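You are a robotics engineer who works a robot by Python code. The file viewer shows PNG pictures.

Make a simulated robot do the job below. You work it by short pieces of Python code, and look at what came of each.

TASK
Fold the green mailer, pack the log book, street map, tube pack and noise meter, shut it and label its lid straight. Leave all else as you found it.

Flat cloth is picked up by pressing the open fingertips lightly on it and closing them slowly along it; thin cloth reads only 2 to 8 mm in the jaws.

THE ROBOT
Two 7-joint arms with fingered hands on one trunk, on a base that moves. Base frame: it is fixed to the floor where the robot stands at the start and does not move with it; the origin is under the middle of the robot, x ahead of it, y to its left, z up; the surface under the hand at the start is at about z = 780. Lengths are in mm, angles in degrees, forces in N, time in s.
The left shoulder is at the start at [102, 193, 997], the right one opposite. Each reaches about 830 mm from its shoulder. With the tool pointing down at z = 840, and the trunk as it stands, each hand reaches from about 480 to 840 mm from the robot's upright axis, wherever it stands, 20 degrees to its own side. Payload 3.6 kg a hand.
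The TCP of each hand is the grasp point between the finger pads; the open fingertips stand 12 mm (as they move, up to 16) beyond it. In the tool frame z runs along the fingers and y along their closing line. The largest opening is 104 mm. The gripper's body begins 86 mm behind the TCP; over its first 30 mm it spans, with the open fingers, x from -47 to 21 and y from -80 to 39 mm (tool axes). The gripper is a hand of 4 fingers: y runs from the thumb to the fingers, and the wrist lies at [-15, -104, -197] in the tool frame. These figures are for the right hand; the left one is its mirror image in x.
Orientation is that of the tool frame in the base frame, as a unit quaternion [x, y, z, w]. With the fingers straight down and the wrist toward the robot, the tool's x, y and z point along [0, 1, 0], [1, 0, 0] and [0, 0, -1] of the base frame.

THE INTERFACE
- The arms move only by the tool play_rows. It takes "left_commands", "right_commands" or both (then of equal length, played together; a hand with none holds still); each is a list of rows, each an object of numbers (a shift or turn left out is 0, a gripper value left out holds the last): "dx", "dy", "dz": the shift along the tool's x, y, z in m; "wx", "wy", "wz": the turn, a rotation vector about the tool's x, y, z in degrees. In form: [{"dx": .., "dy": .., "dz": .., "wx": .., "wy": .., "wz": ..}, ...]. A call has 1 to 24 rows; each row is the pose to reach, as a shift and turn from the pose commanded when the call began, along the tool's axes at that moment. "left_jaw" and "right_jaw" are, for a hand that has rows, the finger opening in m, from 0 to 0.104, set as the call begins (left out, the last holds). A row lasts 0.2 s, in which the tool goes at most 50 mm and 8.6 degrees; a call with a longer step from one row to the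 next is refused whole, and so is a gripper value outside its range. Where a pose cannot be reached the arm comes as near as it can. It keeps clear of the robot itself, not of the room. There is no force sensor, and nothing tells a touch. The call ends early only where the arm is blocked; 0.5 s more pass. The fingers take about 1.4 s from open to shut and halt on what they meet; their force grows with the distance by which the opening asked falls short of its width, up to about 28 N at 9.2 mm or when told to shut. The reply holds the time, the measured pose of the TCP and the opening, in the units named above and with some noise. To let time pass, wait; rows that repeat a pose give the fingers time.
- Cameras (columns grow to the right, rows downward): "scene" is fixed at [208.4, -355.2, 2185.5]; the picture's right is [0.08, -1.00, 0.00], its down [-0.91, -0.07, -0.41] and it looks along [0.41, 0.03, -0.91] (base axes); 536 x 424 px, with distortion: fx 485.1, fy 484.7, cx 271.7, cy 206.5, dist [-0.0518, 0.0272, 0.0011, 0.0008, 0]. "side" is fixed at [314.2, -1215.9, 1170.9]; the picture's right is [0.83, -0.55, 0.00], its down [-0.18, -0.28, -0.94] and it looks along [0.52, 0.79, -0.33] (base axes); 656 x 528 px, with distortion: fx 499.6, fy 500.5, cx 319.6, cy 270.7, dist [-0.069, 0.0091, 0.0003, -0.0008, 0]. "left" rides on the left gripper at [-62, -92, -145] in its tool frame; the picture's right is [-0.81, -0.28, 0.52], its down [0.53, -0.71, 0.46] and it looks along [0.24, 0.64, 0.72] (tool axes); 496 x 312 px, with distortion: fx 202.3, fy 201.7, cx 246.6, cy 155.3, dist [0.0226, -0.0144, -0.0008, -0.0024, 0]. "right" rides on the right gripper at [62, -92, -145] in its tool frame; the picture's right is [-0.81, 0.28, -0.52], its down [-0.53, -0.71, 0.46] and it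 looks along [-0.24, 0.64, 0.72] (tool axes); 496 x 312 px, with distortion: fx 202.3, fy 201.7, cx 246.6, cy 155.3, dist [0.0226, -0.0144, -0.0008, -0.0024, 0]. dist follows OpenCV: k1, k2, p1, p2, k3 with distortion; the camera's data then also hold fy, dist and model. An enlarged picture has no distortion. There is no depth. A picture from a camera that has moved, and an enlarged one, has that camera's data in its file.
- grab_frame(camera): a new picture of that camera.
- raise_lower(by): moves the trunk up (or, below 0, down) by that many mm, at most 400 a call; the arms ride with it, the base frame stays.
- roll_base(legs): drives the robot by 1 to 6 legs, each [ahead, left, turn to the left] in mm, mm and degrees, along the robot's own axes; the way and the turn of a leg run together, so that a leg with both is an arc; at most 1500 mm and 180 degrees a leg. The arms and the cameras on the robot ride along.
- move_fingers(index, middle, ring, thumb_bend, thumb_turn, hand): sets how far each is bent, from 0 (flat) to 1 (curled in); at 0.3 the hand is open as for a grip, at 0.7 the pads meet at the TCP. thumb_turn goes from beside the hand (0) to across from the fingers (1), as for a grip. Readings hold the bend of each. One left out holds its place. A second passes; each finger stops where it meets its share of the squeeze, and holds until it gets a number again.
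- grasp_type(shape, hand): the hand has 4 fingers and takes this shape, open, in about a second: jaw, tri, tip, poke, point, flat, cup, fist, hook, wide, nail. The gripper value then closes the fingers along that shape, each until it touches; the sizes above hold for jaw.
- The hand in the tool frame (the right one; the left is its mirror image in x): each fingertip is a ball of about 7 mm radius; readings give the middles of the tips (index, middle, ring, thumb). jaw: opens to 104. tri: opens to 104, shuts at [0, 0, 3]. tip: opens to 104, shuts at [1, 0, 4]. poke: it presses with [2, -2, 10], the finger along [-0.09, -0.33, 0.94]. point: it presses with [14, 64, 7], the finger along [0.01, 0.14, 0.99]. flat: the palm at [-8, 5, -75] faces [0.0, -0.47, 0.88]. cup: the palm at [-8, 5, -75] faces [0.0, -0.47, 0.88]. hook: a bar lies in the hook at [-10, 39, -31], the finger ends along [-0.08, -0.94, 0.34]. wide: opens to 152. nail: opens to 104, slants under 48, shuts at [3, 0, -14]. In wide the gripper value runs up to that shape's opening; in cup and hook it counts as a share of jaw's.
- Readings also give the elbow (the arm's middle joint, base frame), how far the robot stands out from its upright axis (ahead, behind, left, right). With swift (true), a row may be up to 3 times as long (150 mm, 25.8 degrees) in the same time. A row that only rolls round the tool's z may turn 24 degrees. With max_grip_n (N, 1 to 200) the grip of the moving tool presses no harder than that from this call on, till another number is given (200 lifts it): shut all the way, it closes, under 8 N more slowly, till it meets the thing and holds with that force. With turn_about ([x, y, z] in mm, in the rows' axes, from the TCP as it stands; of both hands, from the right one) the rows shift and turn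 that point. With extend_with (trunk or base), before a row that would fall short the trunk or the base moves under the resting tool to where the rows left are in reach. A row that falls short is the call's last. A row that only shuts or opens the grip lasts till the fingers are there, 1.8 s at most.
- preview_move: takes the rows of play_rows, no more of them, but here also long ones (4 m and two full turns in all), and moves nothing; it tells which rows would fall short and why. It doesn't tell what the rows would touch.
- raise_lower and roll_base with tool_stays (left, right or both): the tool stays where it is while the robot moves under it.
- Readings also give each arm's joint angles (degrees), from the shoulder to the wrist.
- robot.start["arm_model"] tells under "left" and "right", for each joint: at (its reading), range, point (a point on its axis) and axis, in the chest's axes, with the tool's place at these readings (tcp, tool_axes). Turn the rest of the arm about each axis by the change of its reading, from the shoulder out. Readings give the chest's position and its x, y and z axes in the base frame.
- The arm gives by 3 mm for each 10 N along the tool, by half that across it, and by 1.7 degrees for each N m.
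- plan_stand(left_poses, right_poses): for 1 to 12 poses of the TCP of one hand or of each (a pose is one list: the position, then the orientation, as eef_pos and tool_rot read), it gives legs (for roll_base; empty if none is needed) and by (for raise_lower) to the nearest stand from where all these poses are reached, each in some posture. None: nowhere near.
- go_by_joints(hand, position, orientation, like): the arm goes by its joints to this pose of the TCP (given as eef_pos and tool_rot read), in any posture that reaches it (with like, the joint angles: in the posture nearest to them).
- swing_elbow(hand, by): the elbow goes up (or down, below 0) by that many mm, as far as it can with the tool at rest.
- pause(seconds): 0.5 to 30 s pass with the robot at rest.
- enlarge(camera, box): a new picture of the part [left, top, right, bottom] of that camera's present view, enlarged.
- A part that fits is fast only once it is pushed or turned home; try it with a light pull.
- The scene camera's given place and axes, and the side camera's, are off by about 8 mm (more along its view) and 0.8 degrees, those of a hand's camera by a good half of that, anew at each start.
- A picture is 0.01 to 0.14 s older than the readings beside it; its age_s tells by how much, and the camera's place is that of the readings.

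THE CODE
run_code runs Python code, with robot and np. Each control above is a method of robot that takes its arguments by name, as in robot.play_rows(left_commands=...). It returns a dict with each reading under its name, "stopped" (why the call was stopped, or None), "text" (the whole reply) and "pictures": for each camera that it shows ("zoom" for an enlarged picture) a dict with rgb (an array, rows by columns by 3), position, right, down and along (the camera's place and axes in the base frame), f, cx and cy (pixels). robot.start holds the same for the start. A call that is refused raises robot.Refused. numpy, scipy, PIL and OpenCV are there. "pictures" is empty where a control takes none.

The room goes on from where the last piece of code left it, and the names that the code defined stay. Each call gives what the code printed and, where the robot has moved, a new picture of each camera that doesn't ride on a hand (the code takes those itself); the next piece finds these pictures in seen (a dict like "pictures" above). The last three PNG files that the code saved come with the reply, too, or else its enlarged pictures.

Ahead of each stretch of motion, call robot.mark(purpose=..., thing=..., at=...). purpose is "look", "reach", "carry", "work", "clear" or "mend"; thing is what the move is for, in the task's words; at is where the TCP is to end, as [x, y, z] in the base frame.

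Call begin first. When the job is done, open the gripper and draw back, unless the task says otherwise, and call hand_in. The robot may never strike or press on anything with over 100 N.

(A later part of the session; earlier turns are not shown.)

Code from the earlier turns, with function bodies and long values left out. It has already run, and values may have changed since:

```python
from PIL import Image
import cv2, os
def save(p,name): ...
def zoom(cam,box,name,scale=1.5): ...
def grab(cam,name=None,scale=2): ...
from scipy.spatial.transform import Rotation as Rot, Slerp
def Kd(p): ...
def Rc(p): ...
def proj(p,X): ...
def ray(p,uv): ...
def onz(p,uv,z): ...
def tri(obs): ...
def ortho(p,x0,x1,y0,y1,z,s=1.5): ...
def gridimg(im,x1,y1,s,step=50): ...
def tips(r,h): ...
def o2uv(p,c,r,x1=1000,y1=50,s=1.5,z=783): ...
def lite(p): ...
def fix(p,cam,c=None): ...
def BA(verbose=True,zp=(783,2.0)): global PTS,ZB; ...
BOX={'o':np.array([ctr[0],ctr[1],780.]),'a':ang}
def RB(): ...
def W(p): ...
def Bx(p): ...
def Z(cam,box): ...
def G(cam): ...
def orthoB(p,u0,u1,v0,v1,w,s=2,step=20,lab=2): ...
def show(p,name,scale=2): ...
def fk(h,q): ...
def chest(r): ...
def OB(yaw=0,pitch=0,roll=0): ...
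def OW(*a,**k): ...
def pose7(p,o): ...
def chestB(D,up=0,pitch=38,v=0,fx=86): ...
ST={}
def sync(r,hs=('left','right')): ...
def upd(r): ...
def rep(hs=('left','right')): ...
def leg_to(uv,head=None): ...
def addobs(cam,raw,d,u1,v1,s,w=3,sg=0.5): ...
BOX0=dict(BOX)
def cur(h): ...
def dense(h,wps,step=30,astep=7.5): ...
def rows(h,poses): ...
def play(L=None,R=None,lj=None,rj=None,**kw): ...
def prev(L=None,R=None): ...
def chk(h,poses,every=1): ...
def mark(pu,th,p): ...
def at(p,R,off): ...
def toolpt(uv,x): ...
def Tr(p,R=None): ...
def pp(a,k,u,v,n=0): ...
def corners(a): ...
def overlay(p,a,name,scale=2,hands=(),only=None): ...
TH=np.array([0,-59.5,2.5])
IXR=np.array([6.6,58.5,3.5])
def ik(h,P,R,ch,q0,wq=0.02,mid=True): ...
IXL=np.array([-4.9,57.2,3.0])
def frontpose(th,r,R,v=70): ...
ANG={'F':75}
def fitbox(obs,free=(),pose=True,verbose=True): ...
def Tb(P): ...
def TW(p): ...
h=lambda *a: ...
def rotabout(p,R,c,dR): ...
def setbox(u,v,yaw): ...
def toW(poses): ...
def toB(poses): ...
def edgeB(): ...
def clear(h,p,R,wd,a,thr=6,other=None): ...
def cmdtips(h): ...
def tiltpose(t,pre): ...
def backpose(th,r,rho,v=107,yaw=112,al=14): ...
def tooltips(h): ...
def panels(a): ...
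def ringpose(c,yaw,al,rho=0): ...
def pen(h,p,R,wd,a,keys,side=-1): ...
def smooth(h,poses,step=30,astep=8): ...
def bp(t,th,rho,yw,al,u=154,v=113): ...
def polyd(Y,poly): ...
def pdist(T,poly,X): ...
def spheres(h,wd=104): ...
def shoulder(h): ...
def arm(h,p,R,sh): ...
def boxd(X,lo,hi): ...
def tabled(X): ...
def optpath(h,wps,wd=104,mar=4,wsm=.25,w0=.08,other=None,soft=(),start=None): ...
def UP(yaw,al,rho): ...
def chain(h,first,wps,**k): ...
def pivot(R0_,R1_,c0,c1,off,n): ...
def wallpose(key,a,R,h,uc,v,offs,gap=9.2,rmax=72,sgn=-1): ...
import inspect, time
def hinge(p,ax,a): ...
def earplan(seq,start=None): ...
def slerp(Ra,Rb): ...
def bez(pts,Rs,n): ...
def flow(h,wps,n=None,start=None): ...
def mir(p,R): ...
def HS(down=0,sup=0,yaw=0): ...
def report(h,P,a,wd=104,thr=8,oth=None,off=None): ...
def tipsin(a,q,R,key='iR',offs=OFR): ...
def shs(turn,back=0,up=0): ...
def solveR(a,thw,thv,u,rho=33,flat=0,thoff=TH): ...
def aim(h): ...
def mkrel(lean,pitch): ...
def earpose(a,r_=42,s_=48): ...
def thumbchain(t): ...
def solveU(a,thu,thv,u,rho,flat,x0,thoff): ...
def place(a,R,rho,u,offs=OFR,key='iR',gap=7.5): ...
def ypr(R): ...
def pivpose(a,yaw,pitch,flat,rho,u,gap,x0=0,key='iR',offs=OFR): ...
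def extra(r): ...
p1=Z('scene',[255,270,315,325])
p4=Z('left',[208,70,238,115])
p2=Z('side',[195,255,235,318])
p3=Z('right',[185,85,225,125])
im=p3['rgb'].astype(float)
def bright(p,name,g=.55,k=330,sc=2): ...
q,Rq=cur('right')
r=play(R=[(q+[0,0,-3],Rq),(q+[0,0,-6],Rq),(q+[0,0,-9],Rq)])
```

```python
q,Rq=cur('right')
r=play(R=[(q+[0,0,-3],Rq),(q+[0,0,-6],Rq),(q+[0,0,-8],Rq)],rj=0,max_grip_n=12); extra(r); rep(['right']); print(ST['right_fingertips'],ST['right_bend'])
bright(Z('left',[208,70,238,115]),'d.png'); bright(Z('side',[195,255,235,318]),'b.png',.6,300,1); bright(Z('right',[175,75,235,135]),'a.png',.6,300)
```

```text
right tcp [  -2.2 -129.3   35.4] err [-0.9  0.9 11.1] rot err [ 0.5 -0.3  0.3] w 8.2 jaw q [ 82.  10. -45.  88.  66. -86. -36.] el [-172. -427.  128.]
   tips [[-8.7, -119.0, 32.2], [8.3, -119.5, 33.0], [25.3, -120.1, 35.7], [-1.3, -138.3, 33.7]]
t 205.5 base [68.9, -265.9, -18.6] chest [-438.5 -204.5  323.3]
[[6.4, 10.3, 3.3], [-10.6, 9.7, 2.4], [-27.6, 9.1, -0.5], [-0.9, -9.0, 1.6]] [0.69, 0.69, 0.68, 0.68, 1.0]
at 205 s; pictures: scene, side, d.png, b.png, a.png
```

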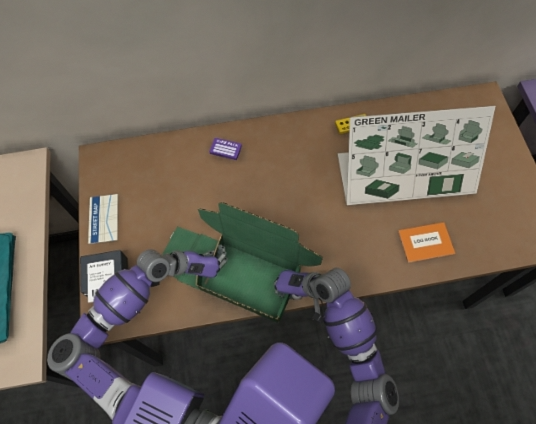

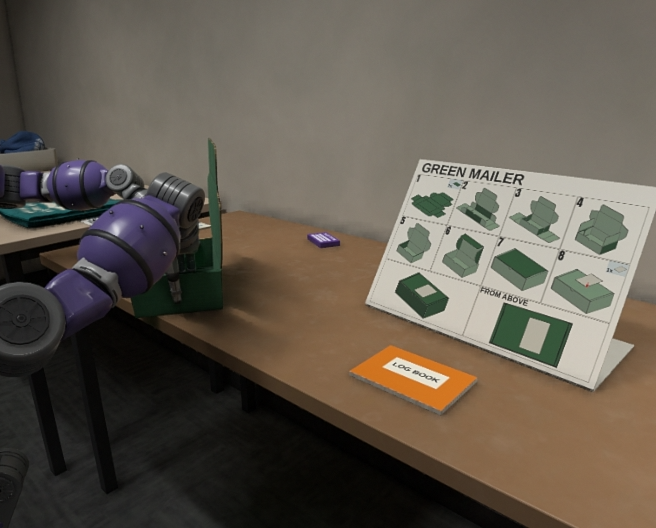

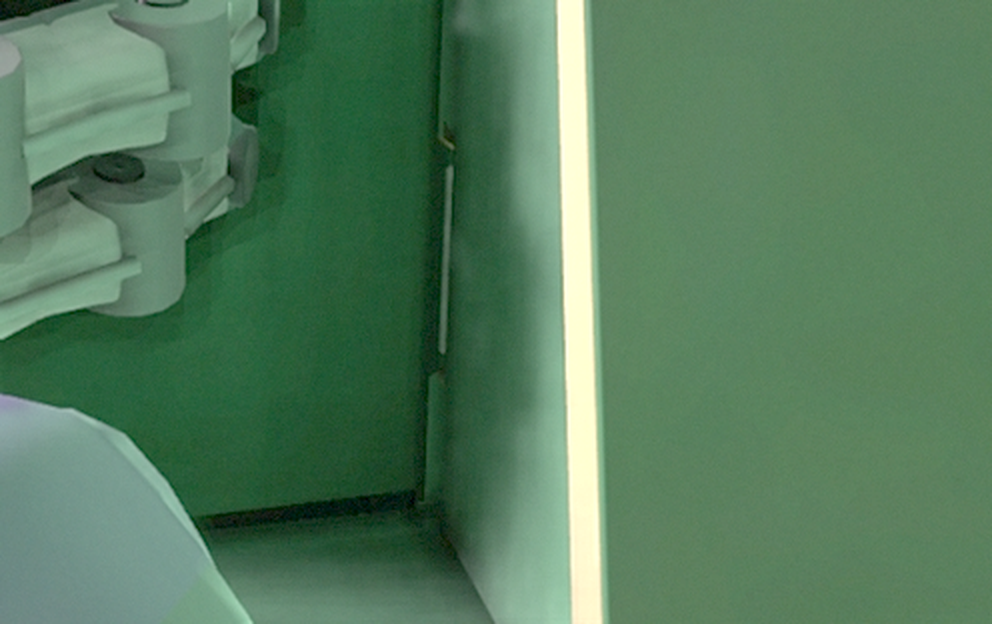

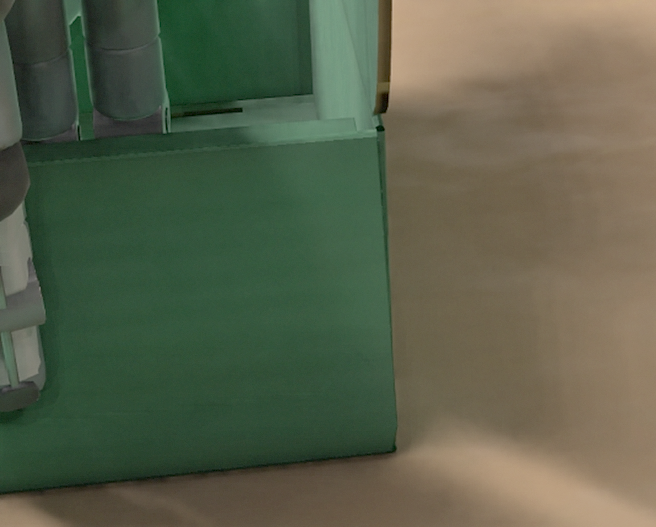

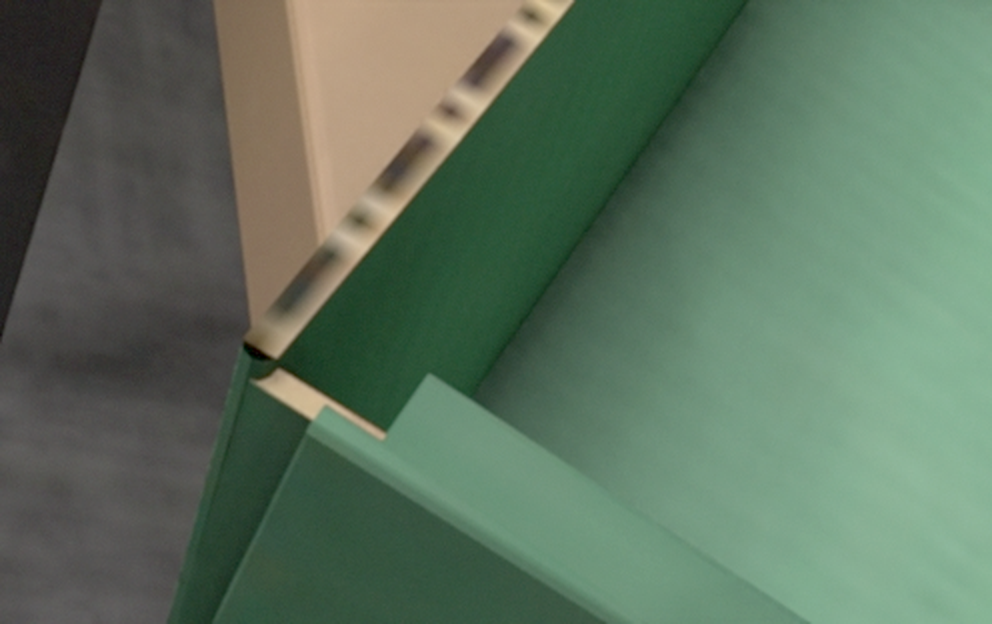

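```python
r=upd(robot.pause(seconds=1.5)); extra(r); rep(['right']); print(ST['right_fingertips'],ST['right_bend'])
pA=Z('left',[215,76,239,104]); bright(pA,'d.png'); pS=Z('side',[205,260,229,280]); bright(pS,'b.png',.6,300,1); bright(Z('right',[175,75,235,135]),'a.png',.6,300)
```

```text
right tcp [  -0.9 -130.    33.3] err [0.4 0.1 9. ] rot err [ 0.3 -0.3  0.2] w 7.0 jaw q [ 82.  10. -45.  87.  66. -86. -36.] el [-175. -425.  128.]
   tips [[-7.4, -119.7, 30.1], [9.7, -120.7, 30.2], [27.1, -118.7, 33.2], [-0.2, -139.3, 29.9]]
t 207.0 base [68.9, -265.9, -18.6] chest [-438.2 -204.5  323.3]
[[6.4, 10.3, 3.3], [-10.7, 9.3, 3.0], [-28.1, 11.2, -0.1], [-0.7, -9.3, 3.4]] [0.69, 0.69, 0.68, 0.68, 1.0]
at 207 s; pictures: scene, side, d.png, b.png, a.png
```

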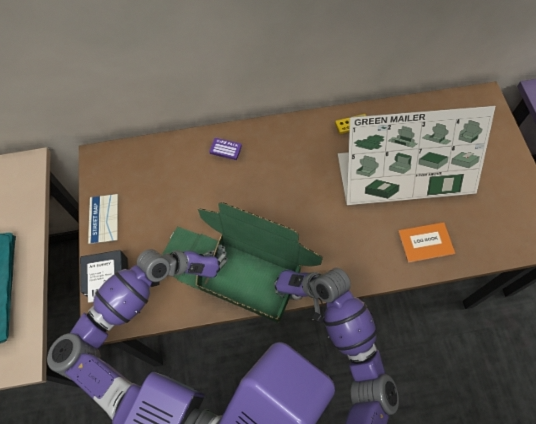

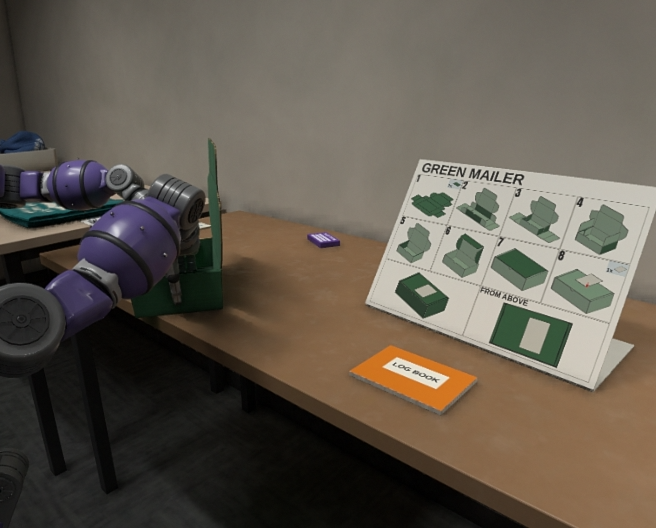

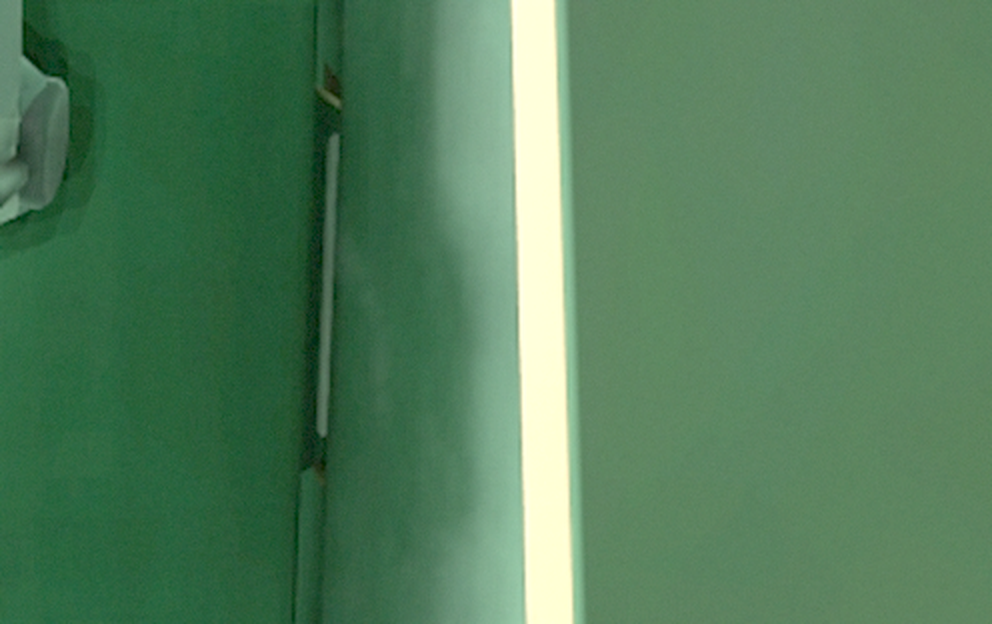

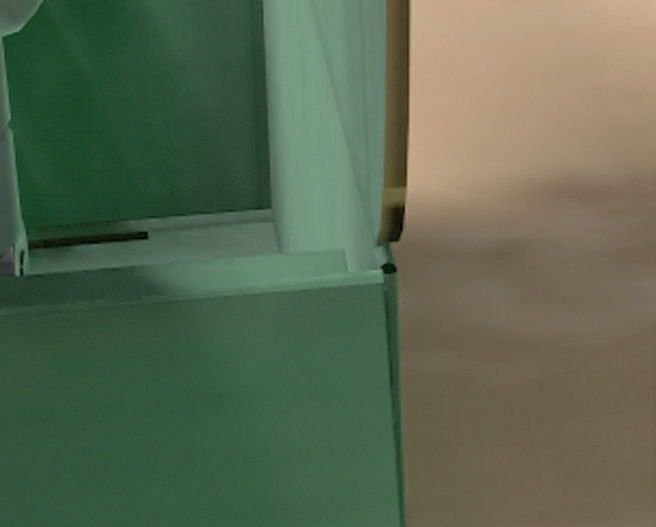

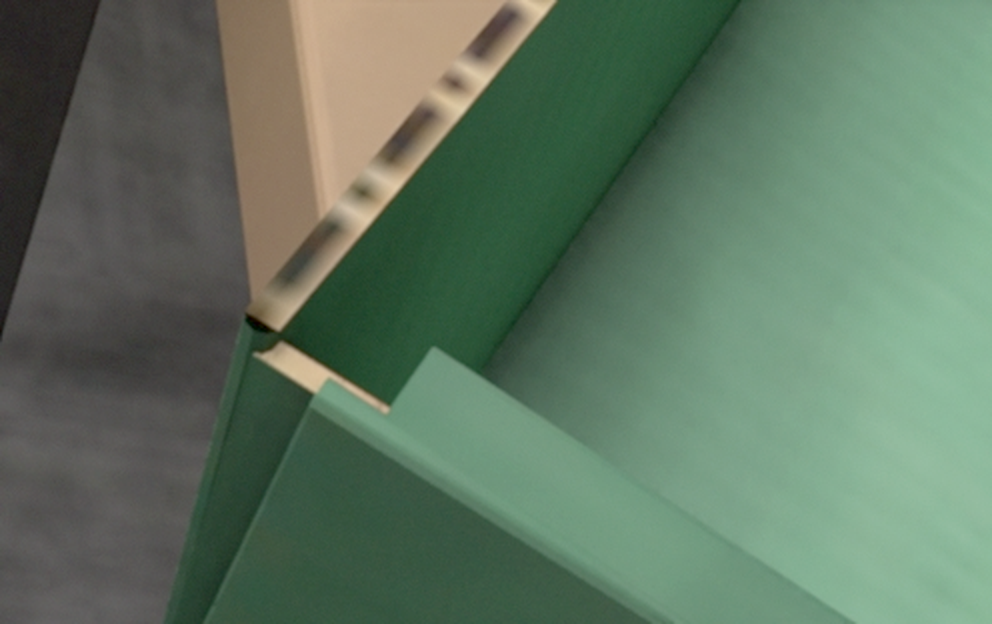

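```python
pS=Z('scene',[300,80,536,260]); show(pS,'a.png')
pD=Z('side',[290,130,656,420]); show(pD,'b.png')
pF=G('scene'); show(pF,'c.png')
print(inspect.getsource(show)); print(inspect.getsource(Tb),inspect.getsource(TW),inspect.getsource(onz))
print(Tb([68.9,-265.9,780]))
```

```text
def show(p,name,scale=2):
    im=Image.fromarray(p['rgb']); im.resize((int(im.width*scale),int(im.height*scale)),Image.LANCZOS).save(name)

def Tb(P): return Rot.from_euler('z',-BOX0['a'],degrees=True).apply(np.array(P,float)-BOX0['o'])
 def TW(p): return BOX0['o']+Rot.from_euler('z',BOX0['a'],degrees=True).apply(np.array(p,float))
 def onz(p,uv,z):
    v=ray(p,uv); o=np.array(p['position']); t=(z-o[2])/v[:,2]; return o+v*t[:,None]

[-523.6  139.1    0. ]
at 207 s; pictures: a.png, b.png, c.png
```

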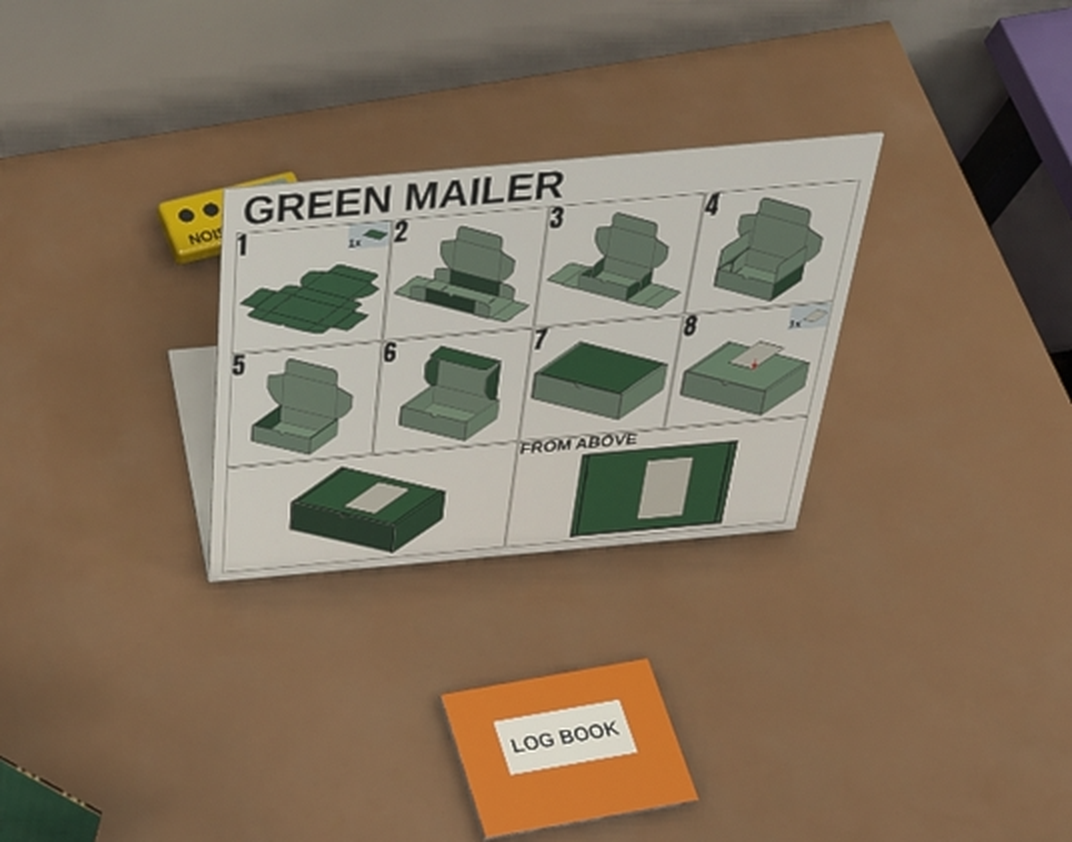

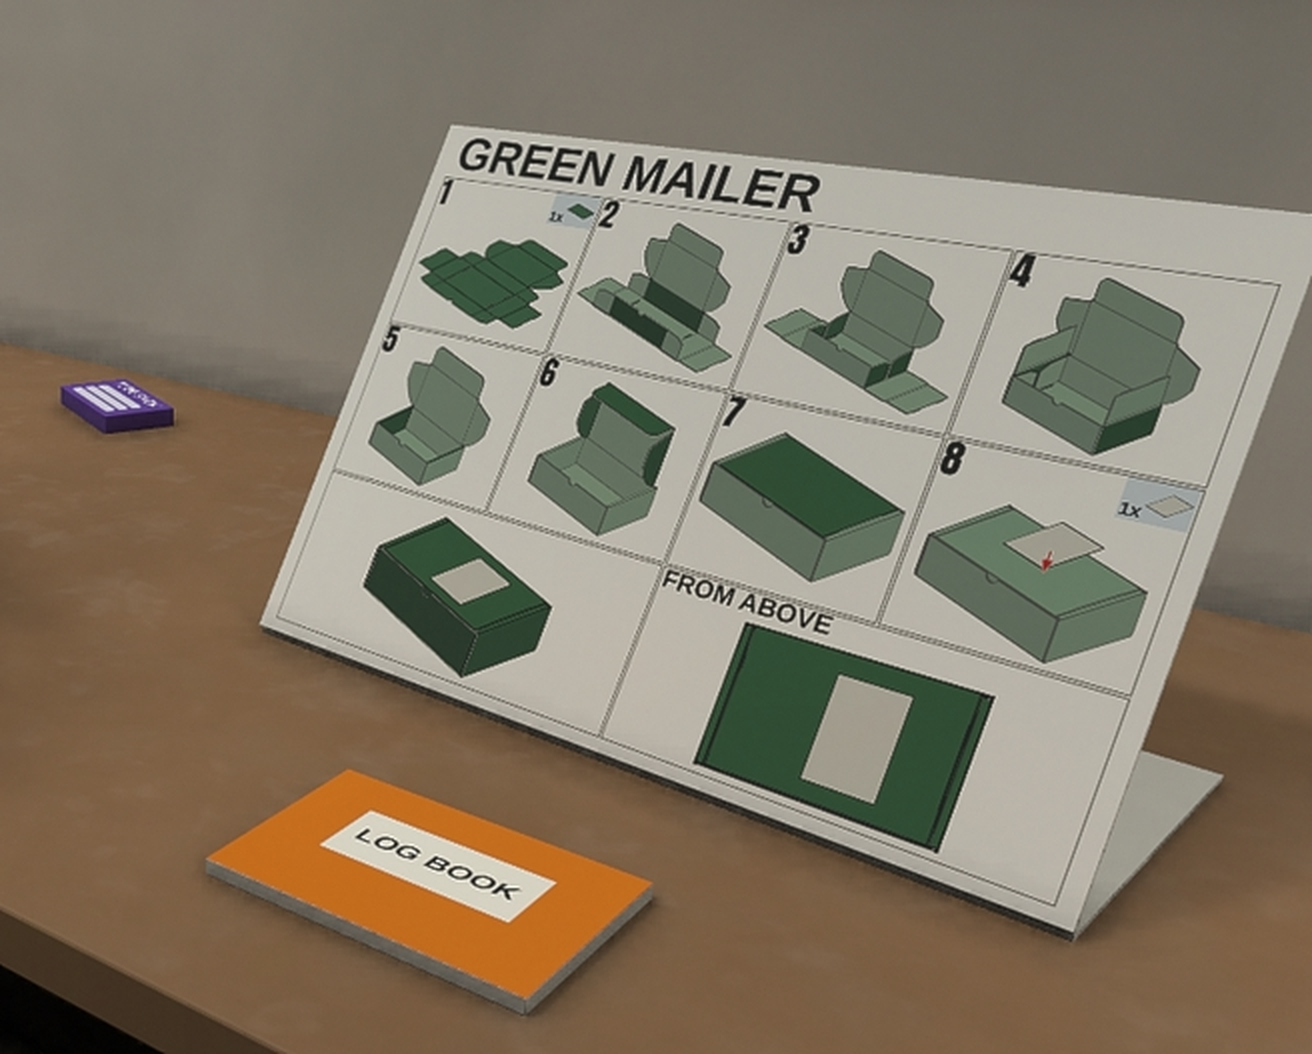

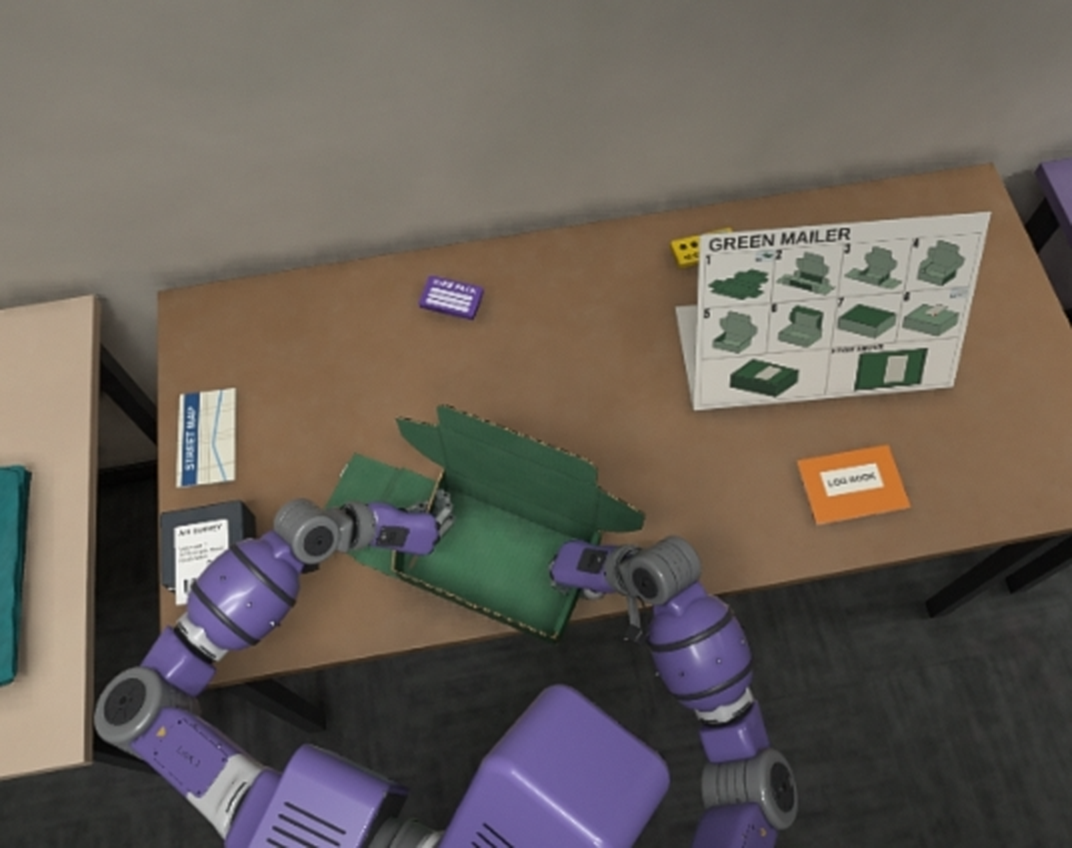

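```python
def T3(a,b): X,e=tri([(pS,h(*a)),(pD,h(*b))]); return Tb(X).round(1),e
print('board TL',T3((225,189),(451,125))); print('board BL',T3((208,579),(260,626))); print('board BR',T3((795,528),(1075,932)))
print('board TR',Tb(onz(pS,h(884,133),780+T3((225,189),(451,125))[0][2])).round())
print('foot back L',Tb(onz(pS,h(169,350),783)).round(),' foot back R',Tb(onz(pD,h(1223,776),783)).round())
for z in (800,810,820): print('meter top',z-780,Tb(onz(pS,np.array([h(159,202),h(175,252),h(293,172)]),z)).round().tolist())
print('meter bottom',Tb(onz(pS,h(179,264),780)).round())
for a_,b_ in[((442,695),(207,858)),((646,659),(349,769)),((698,798),(652,884)),((485,837),(525,998))]: print('book',T3(a_,b_))
print('book bottom',Tb(onz(pD,np.array([h(207,875),h(525,1015),h(652,900)]),780)).round())
# rectify the drawing
BL=TW(T3((208,579),(260,626))[0]); BR=TW(T3((795,528),(1075,932))[0]); TL=TW(T3((225,189),(451,125))[0]); ex=(BR-BL)/np.linalg.norm(BR-BL); ey=(TL-BL); ey-=ex*(ey@ex); ey/=np.linalg.norm(ey)
pZ=Z('side',[470,285,590,375]); xs=np.arange(230,410,0.2); ys=np.arange(115,0,-0.2); Xg,Yg=np.meshgrid(xs,ys)
uv=proj(pZ,BL+Xg.reshape(-1,1)*ex+Yg.reshape(-1,1)*ey).astype(np.float32).reshape(Xg.shape+(2,))
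Image.fromarray(cv2.remap(pZ['rgb'],uv[...,0],uv[...,1],cv2.INTER_CUBIC)).save('a.png')
pT=Z('scene',[200,128,252,168]); show(pT,'b.png'); pT2=Z('side',[298,225,350,255]); show(pT2,'c.png')
```

```text
board TL (array([ 344.5, -326.6,  267.7]), [0.4, 0.4])
board BL (array([ 197.3, -313.8,    6. ]), [0.7, 0.7])
board BR (array([ 160.5, -733.7,    8.4]), [0.4, 0.4])
board TR [[ 310. -746.  268.]]
foot back L [[ 388. -332.    3.]]  foot back R [[ 358. -749.    3.]]
meter top 20 [[507.0, -351.0, 20.0], [461.0, -352.0, 20.0], [515.0, -458.0, 20.0]]
meter top 30 [[501.0, -348.0, 30.0], [455.0, -349.0, 30.0], [509.0, -454.0, 30.0]]
meter top 40 [[494.0, -345.0, 40.0], [448.0, -347.0, 40.0], [502.0, -451.0, 40.0]]
meter bottom [[ 462. -358.    0.]]
book (array([  55. , -431.5,  -10.7]), [38.0, 38.0])
book (array([  20.9, -530.2,   85.3]), [41.3, 41.3])
book (array([ -11.3, -607.7,   44.6]), [28.9, 28.9])
book (array([  38.8, -519.2,  -78.7]), [49.8, 49.8])
book bottom [[ -20. -448.    0.]
 [ -18. -595.    0.]
 [  86. -596.    0.]]
at 207 s; pictures: a.png, b.png, c.png
```

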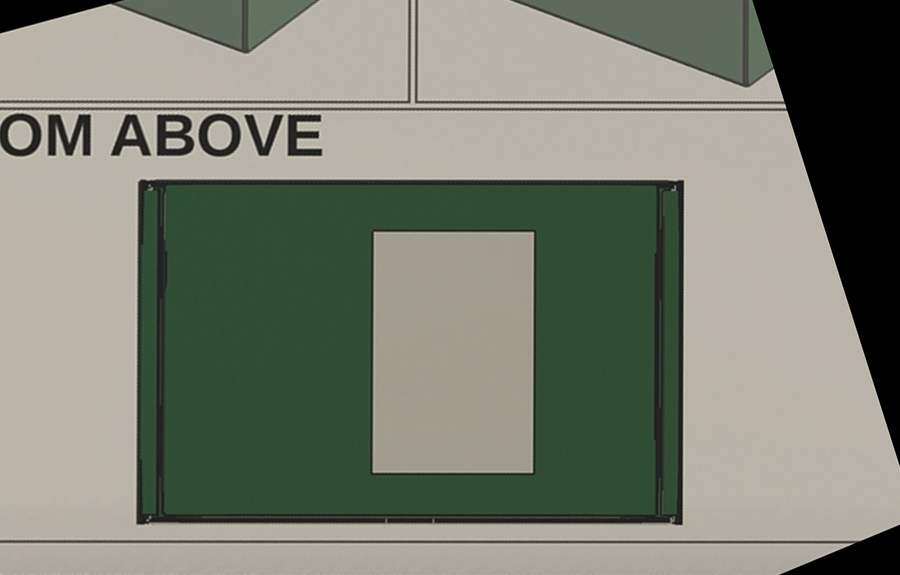

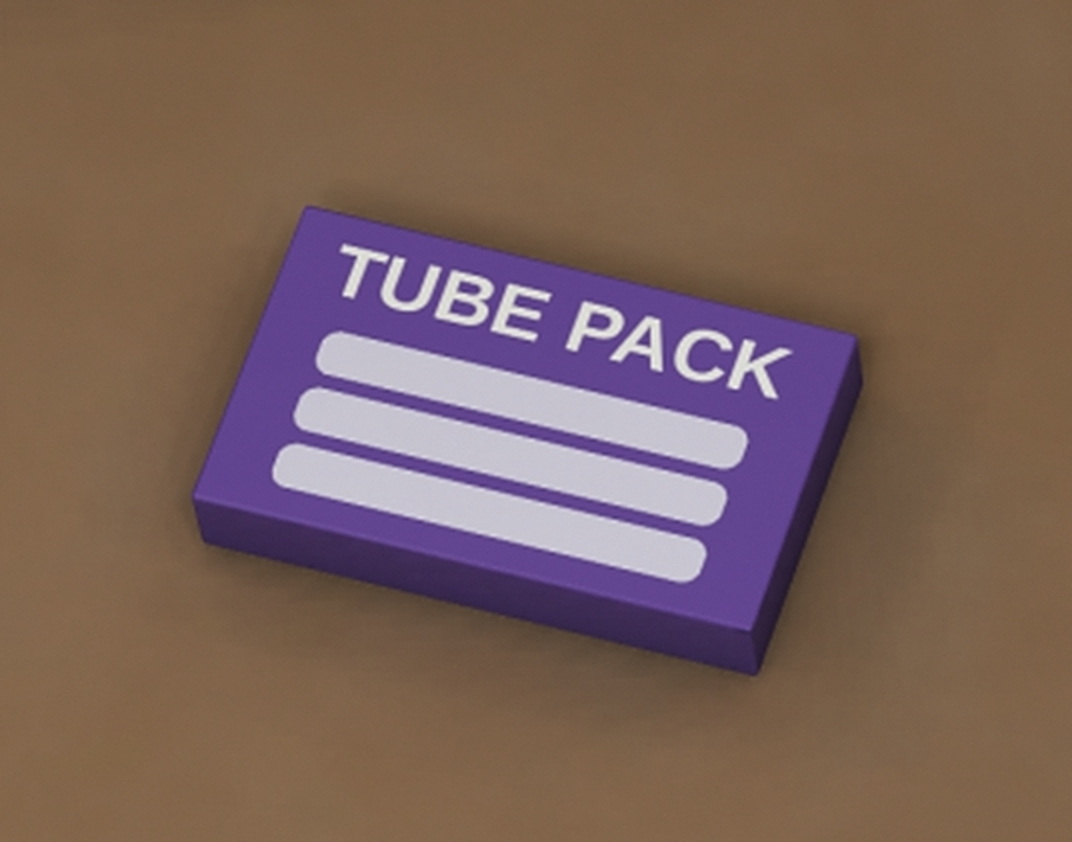

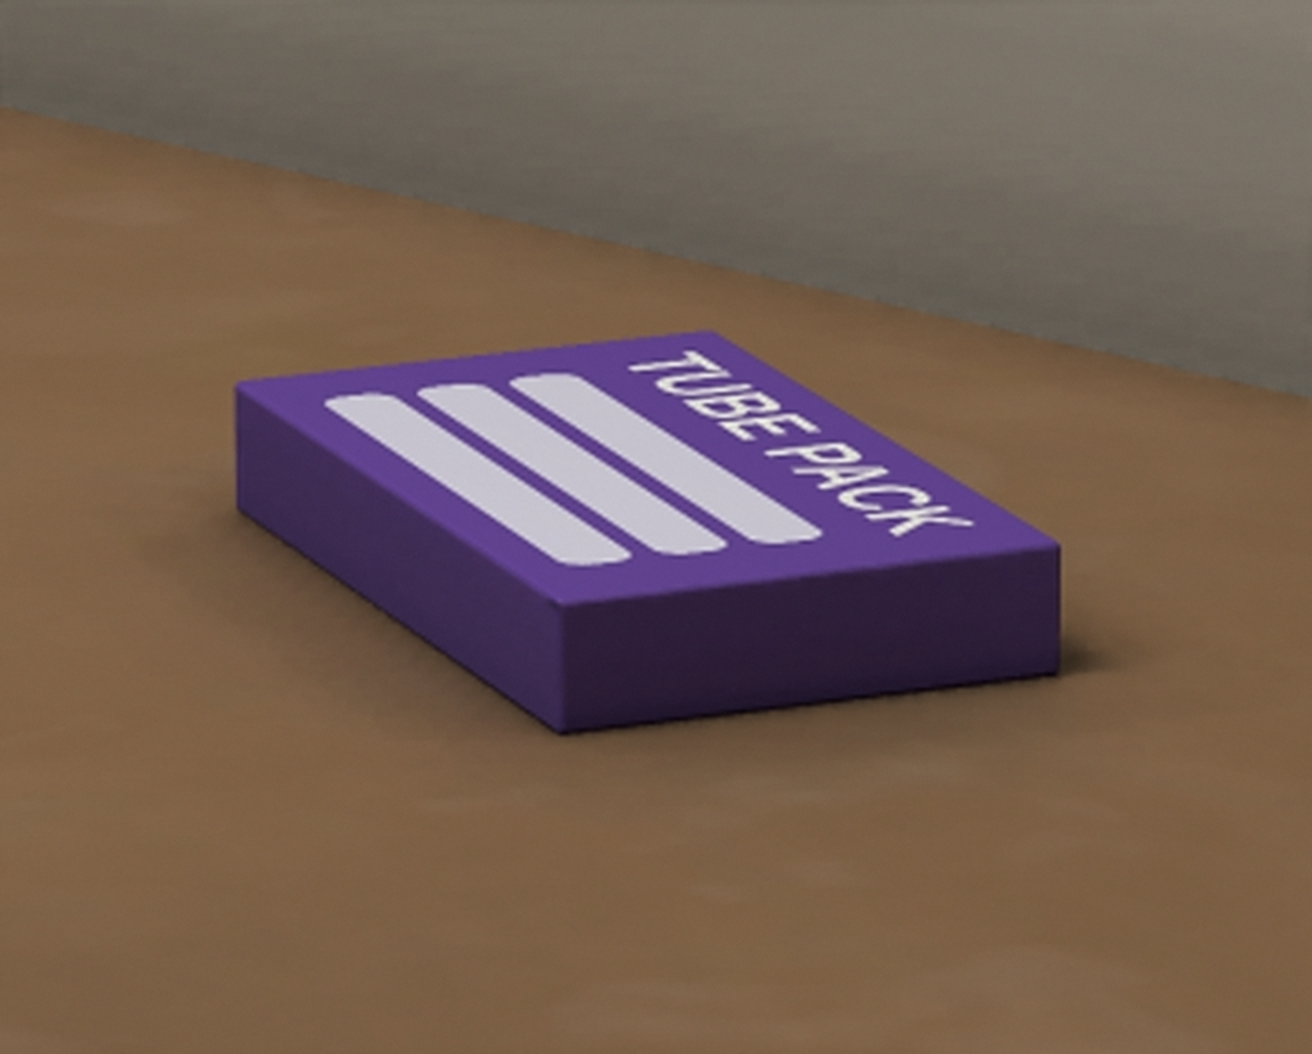

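```python
import inspect
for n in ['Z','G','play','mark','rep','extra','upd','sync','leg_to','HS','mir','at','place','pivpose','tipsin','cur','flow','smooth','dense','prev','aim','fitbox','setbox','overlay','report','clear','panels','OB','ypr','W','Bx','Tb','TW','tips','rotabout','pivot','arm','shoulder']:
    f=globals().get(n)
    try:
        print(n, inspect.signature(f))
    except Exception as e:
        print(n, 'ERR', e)
print(ANG)
print(BOX, BOX0)
print({k:v for k,v in ST.items() if k not in ('pictures','text')})
```

```text
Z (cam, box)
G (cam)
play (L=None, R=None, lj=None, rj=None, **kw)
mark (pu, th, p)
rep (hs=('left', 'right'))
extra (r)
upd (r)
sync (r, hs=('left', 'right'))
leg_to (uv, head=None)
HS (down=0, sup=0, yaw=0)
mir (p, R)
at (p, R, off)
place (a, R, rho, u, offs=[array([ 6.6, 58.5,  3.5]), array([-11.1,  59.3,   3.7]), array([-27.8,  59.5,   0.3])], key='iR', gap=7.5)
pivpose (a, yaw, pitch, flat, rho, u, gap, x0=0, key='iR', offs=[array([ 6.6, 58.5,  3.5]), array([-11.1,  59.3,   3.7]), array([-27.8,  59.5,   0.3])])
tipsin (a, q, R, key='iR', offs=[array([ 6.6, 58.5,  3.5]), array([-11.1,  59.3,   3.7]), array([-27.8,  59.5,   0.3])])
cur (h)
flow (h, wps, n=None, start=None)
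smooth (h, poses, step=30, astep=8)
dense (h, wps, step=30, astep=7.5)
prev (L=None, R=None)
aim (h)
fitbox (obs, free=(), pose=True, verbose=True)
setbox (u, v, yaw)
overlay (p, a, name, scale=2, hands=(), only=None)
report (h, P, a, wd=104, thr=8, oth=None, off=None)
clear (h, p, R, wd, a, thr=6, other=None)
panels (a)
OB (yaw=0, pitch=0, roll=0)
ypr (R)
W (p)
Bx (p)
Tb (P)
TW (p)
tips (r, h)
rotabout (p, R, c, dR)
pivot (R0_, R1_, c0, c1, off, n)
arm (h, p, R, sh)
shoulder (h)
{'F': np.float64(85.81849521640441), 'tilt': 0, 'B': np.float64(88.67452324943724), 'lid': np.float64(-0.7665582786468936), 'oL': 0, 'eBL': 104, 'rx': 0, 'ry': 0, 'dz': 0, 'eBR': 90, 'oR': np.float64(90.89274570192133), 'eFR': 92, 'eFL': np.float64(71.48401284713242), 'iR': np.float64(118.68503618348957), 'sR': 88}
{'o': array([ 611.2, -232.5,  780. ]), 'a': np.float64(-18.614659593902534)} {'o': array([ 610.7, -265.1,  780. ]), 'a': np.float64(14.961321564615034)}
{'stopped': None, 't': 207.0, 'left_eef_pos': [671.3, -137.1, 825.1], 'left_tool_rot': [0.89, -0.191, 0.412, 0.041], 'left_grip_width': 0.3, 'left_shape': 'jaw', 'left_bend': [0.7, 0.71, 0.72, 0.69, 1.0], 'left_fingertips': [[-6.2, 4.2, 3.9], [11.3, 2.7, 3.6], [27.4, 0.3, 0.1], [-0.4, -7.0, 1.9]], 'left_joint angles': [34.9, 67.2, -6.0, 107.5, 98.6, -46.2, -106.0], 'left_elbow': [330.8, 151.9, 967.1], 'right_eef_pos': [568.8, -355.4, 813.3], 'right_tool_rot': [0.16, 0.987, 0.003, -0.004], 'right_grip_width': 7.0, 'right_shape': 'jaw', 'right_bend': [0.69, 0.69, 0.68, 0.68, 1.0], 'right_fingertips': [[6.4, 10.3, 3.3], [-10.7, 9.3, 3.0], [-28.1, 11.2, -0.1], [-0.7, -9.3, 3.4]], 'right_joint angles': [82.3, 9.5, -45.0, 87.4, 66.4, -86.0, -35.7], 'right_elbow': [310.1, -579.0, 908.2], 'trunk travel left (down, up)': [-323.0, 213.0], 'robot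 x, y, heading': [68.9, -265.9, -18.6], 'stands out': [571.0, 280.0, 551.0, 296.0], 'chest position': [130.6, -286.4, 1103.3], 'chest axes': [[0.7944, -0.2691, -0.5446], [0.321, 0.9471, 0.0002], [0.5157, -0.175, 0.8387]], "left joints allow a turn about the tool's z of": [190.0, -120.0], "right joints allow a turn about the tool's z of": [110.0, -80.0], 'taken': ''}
at 207 s; pictures: none, as the robot has not moved
```

```python
ANG['iR']=180; ANG['sR']=90
pS=G('scene'); pD=G('side'); pL=G('left'); pR=G('right')
show(pS,'s.png')
zS=Z('scene',[130,120,400,334])
show(zS,'zs.png')
show(pD,'d.png')
print(HS(0,0,0).round(2), OB(0).round(2), OB(90).round(2))
print(UP, TH, IXR, IXL)
```

```text
Traceback (most recent call last):
  File "code131", line 8, in <module>
    print(HS(0,0,0).round(2), OB(0).round(2), OB(90).round(2))
          ^^^^^^^^^^^^^^^
AttributeError: 'scipy.spatial.transform._rotation.Rotation' object has no attribute 'round'
at 207 s; pictures: s.png, zs.png, d.png
```

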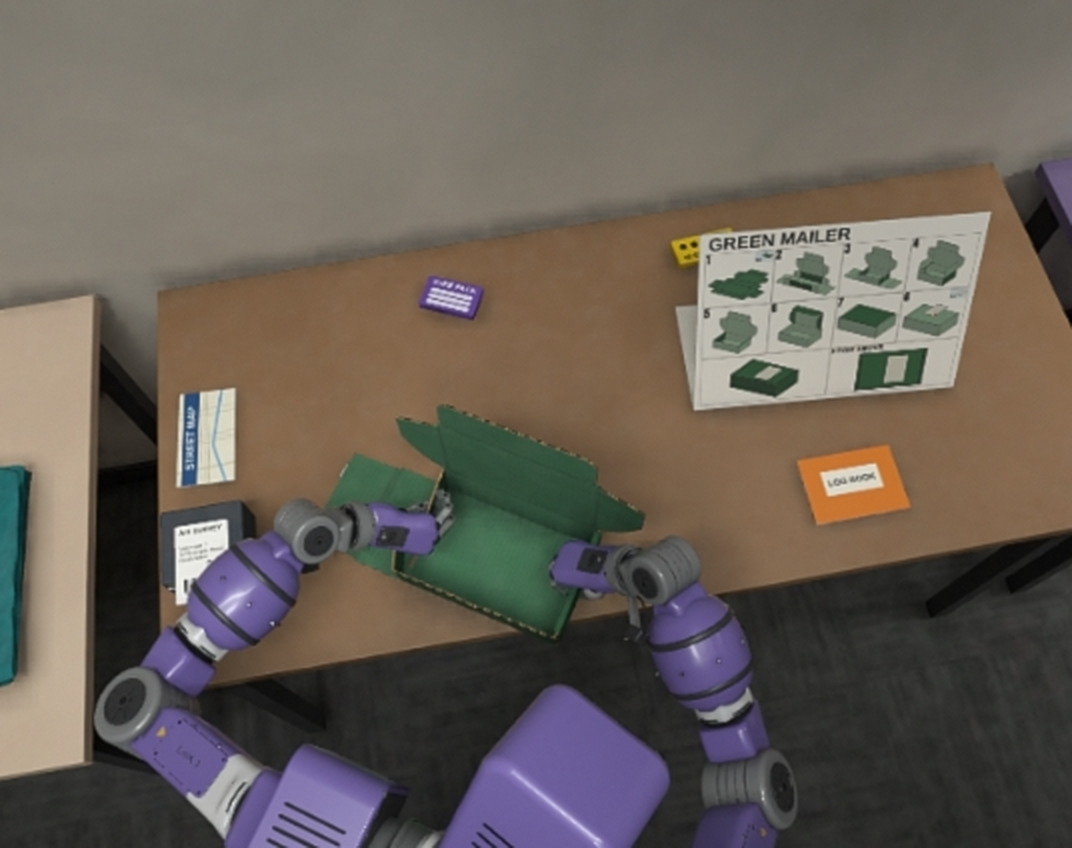

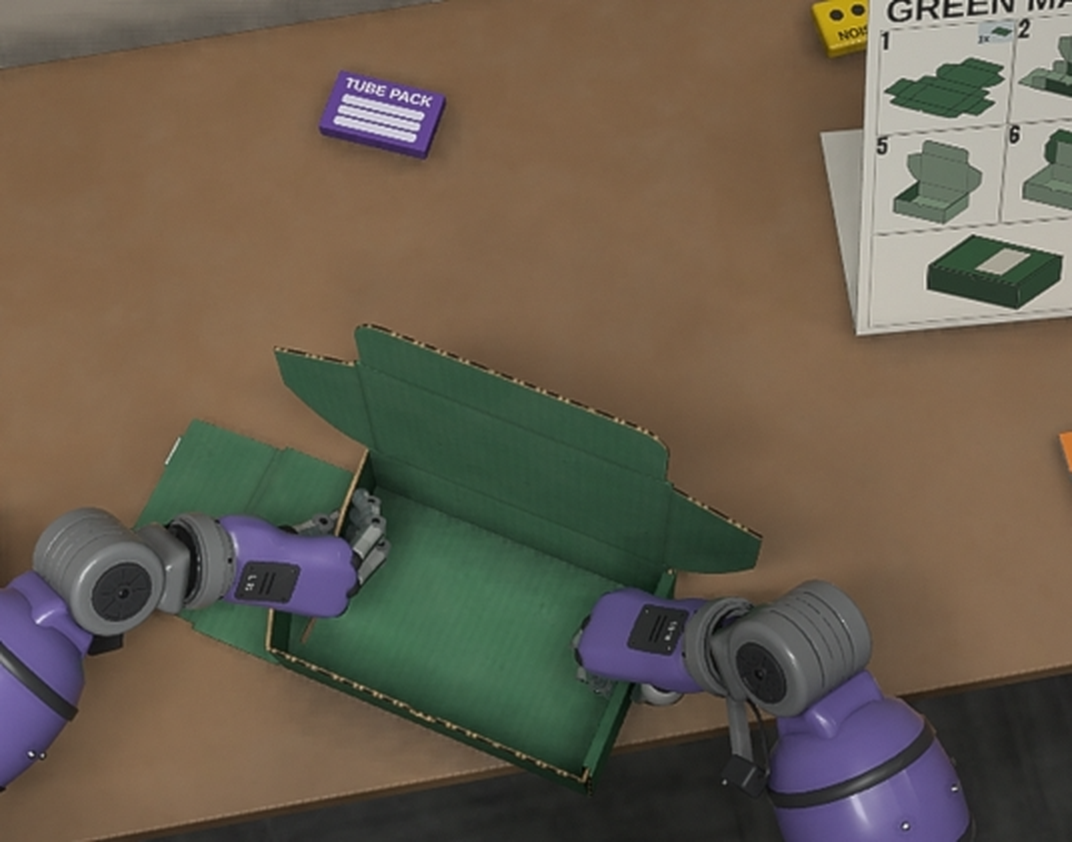

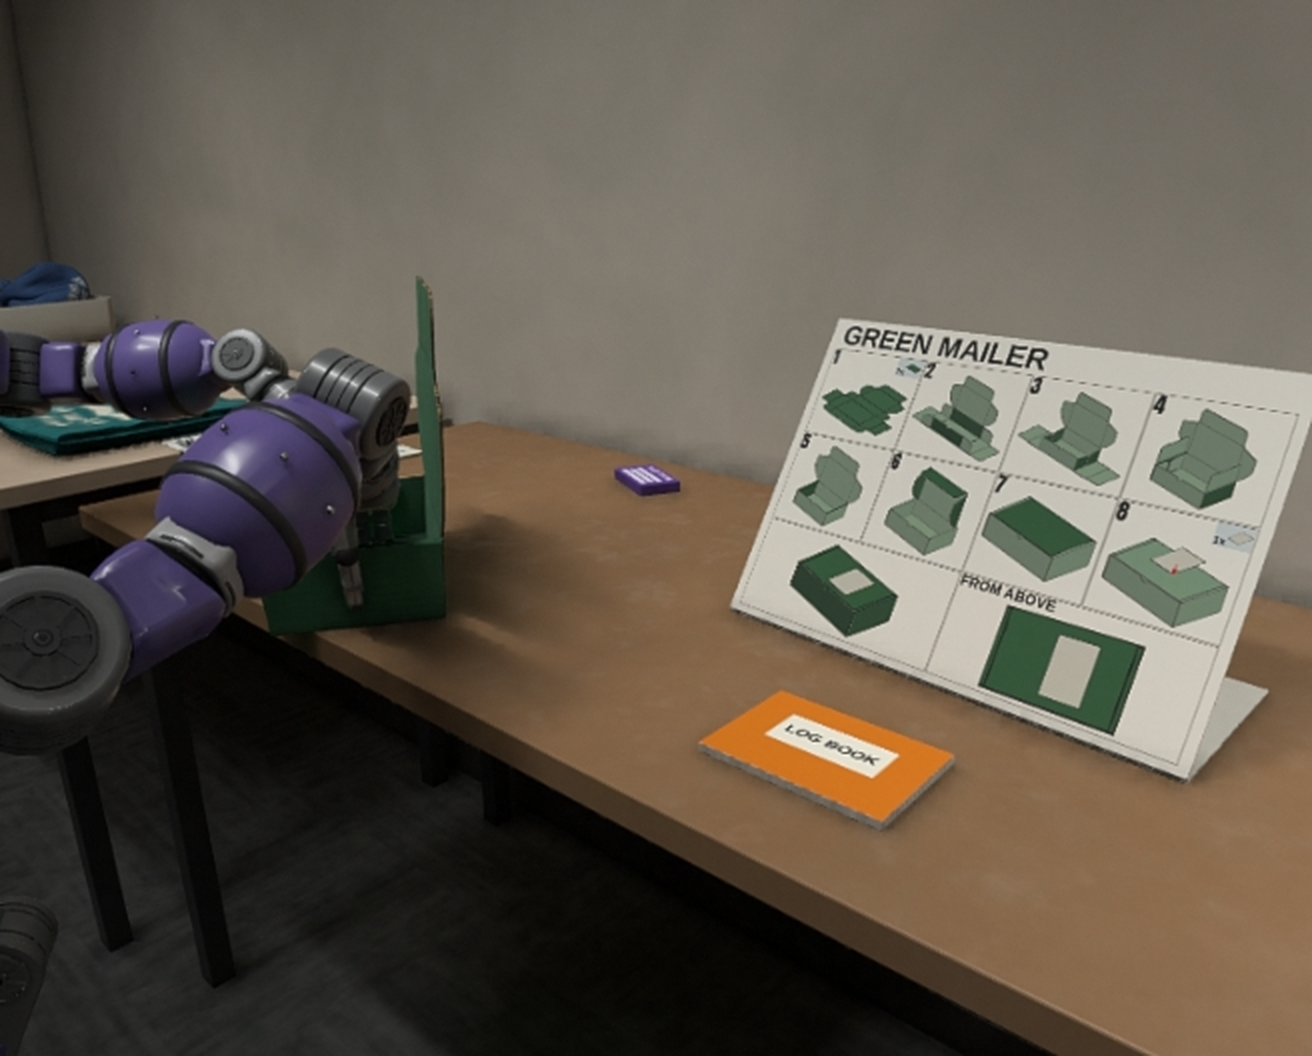

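```python
# tube pack
A_=[(307,206),(857,337),(752,631),(192,498)]; B_=[(712,331),(1061,546),(561,603),(235,384)]
for a_,b_ in zip(A_,B_):
    X,e=tri([(pT,h(*a_)),(pT2,h(*b_))]); print(Tb(X).round(1),e)
def TR(R): return Rot.from_euler('z',BOX0['a'],degrees=True)*R
def p7T(p,R): return [float(x) for x in TW(p)]+[float(x) for x in TR(R).as_quat()]
def standT(L=None,R=None):
    kw={}
    if L: kw['left_poses']=[p7T(*x) for x in L]
    if R: kw['right_poses']=[p7T(*x) for x in R]
    r=robot.plan_stand(**kw); x,y,hd=ST['robot x, y, heading']
    if r.get('legs') is not None:
        for a_,l_,t_ in r['legs']:
            th=np.radians(t_); V=np.eye(2) if abs(th)<1e-6 else np.array([[np.sin(th),-(1-np.cos(th))],[1-np.cos(th),np.sin(th)]])/th
            d=Rot.from_euler('z',hd,degrees=True).apply(np.r_[V@[a_,l_],0]); x+=d[0]; y+=d[1]; hd+=t_
    print(r['text'][:400].replace('\n',' | '),'-> table',Tb([x,y,780])[:2].round(),'head',round(hd-BOX0['a'],1)); return r
lean=lambda deg:Rot.from_euler('x',deg,degrees=True)
r=standT(R=[([475,25,10],OB(-20))])
r=standT(R=[([475,25,10],OB(-20,30))])
r=standT(R=[([485,-385,12],lean(-45)*OB(0))])
r=standT(L=[([485,-385,12],lean(-45)*OB(0))])
r=standT(L=[([485,-400,12],OB(-90))])
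r=standT(L=[([293,450,4],OB(-90))])
r=standT(R=[([293,450,4],OB(90))])
r=standT(R=[([33,-522,4],OB(0))])
print(robot.start.keys())
```

```text
[516.7  63.   15.2] [0.2, 0.2]
[475.4 -21.8  15.1] [0.2, 0.2]
[423.7   3.1  15.3] [0.2, 0.2]
[465.1  88.4  14.9] [0.2, 0.2]
legs: [[300.0, 225.0, 0.0], [0.0, 0.0, 30.0]] | by: 0.0 -> table [-149.  161.] head -3.6
legs: [[300.0, 225.0, 0.0], [0.0, 0.0, 15.0]] | by: 0.0 -> table [-149.  161.] head -18.6
legs: [[375.0, 0.0, 0.0], [0.0, 0.0, 60.0]] | by: 0.0 -> table [-211.  -68.] head 26.4
legs: [[450.0, -75.0, 0.0]] | by: 0.0 -> table [-190. -172.] head -33.6
legs: [[525.0, -150.0, 0.0]] | by: 0.0 -> table [-169. -276.] head -33.6
legs: [[150.0, 225.0, 0.0]] | by: 0.0 -> table [-274.  244.] head -33.6
legs: [[225.0, 225.0, 0.0], [0.0, 0.0, 60.0]] | by: 0.0 -> table [-212.  202.] head 26.4
legs: [[225.0, 0.0, 0.0]] | by: 0.0 -> table [-336.   15.] head -33.6
dict_keys(['stopped', 'text', 't', 'left_eef_pos', 'left_tool_rot', 'left_grip_width', 'left_shape', 'left_bend', 'left_fingertips', 'left_joint angles', 'left_elbow', 'right_eef_pos', 'right_tool_rot', 'right_grip_width', 'right_shape', 'right_bend', 'right_fingertips', 'right_joint angles', 'right_elbow', 'trunk travel left (down, up)', 'robot x, y, heading', 'stands out', 'chest position', 'chest axes', 'pictures', 'arm_model'])
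at 207 s; pictures: scene, side
```

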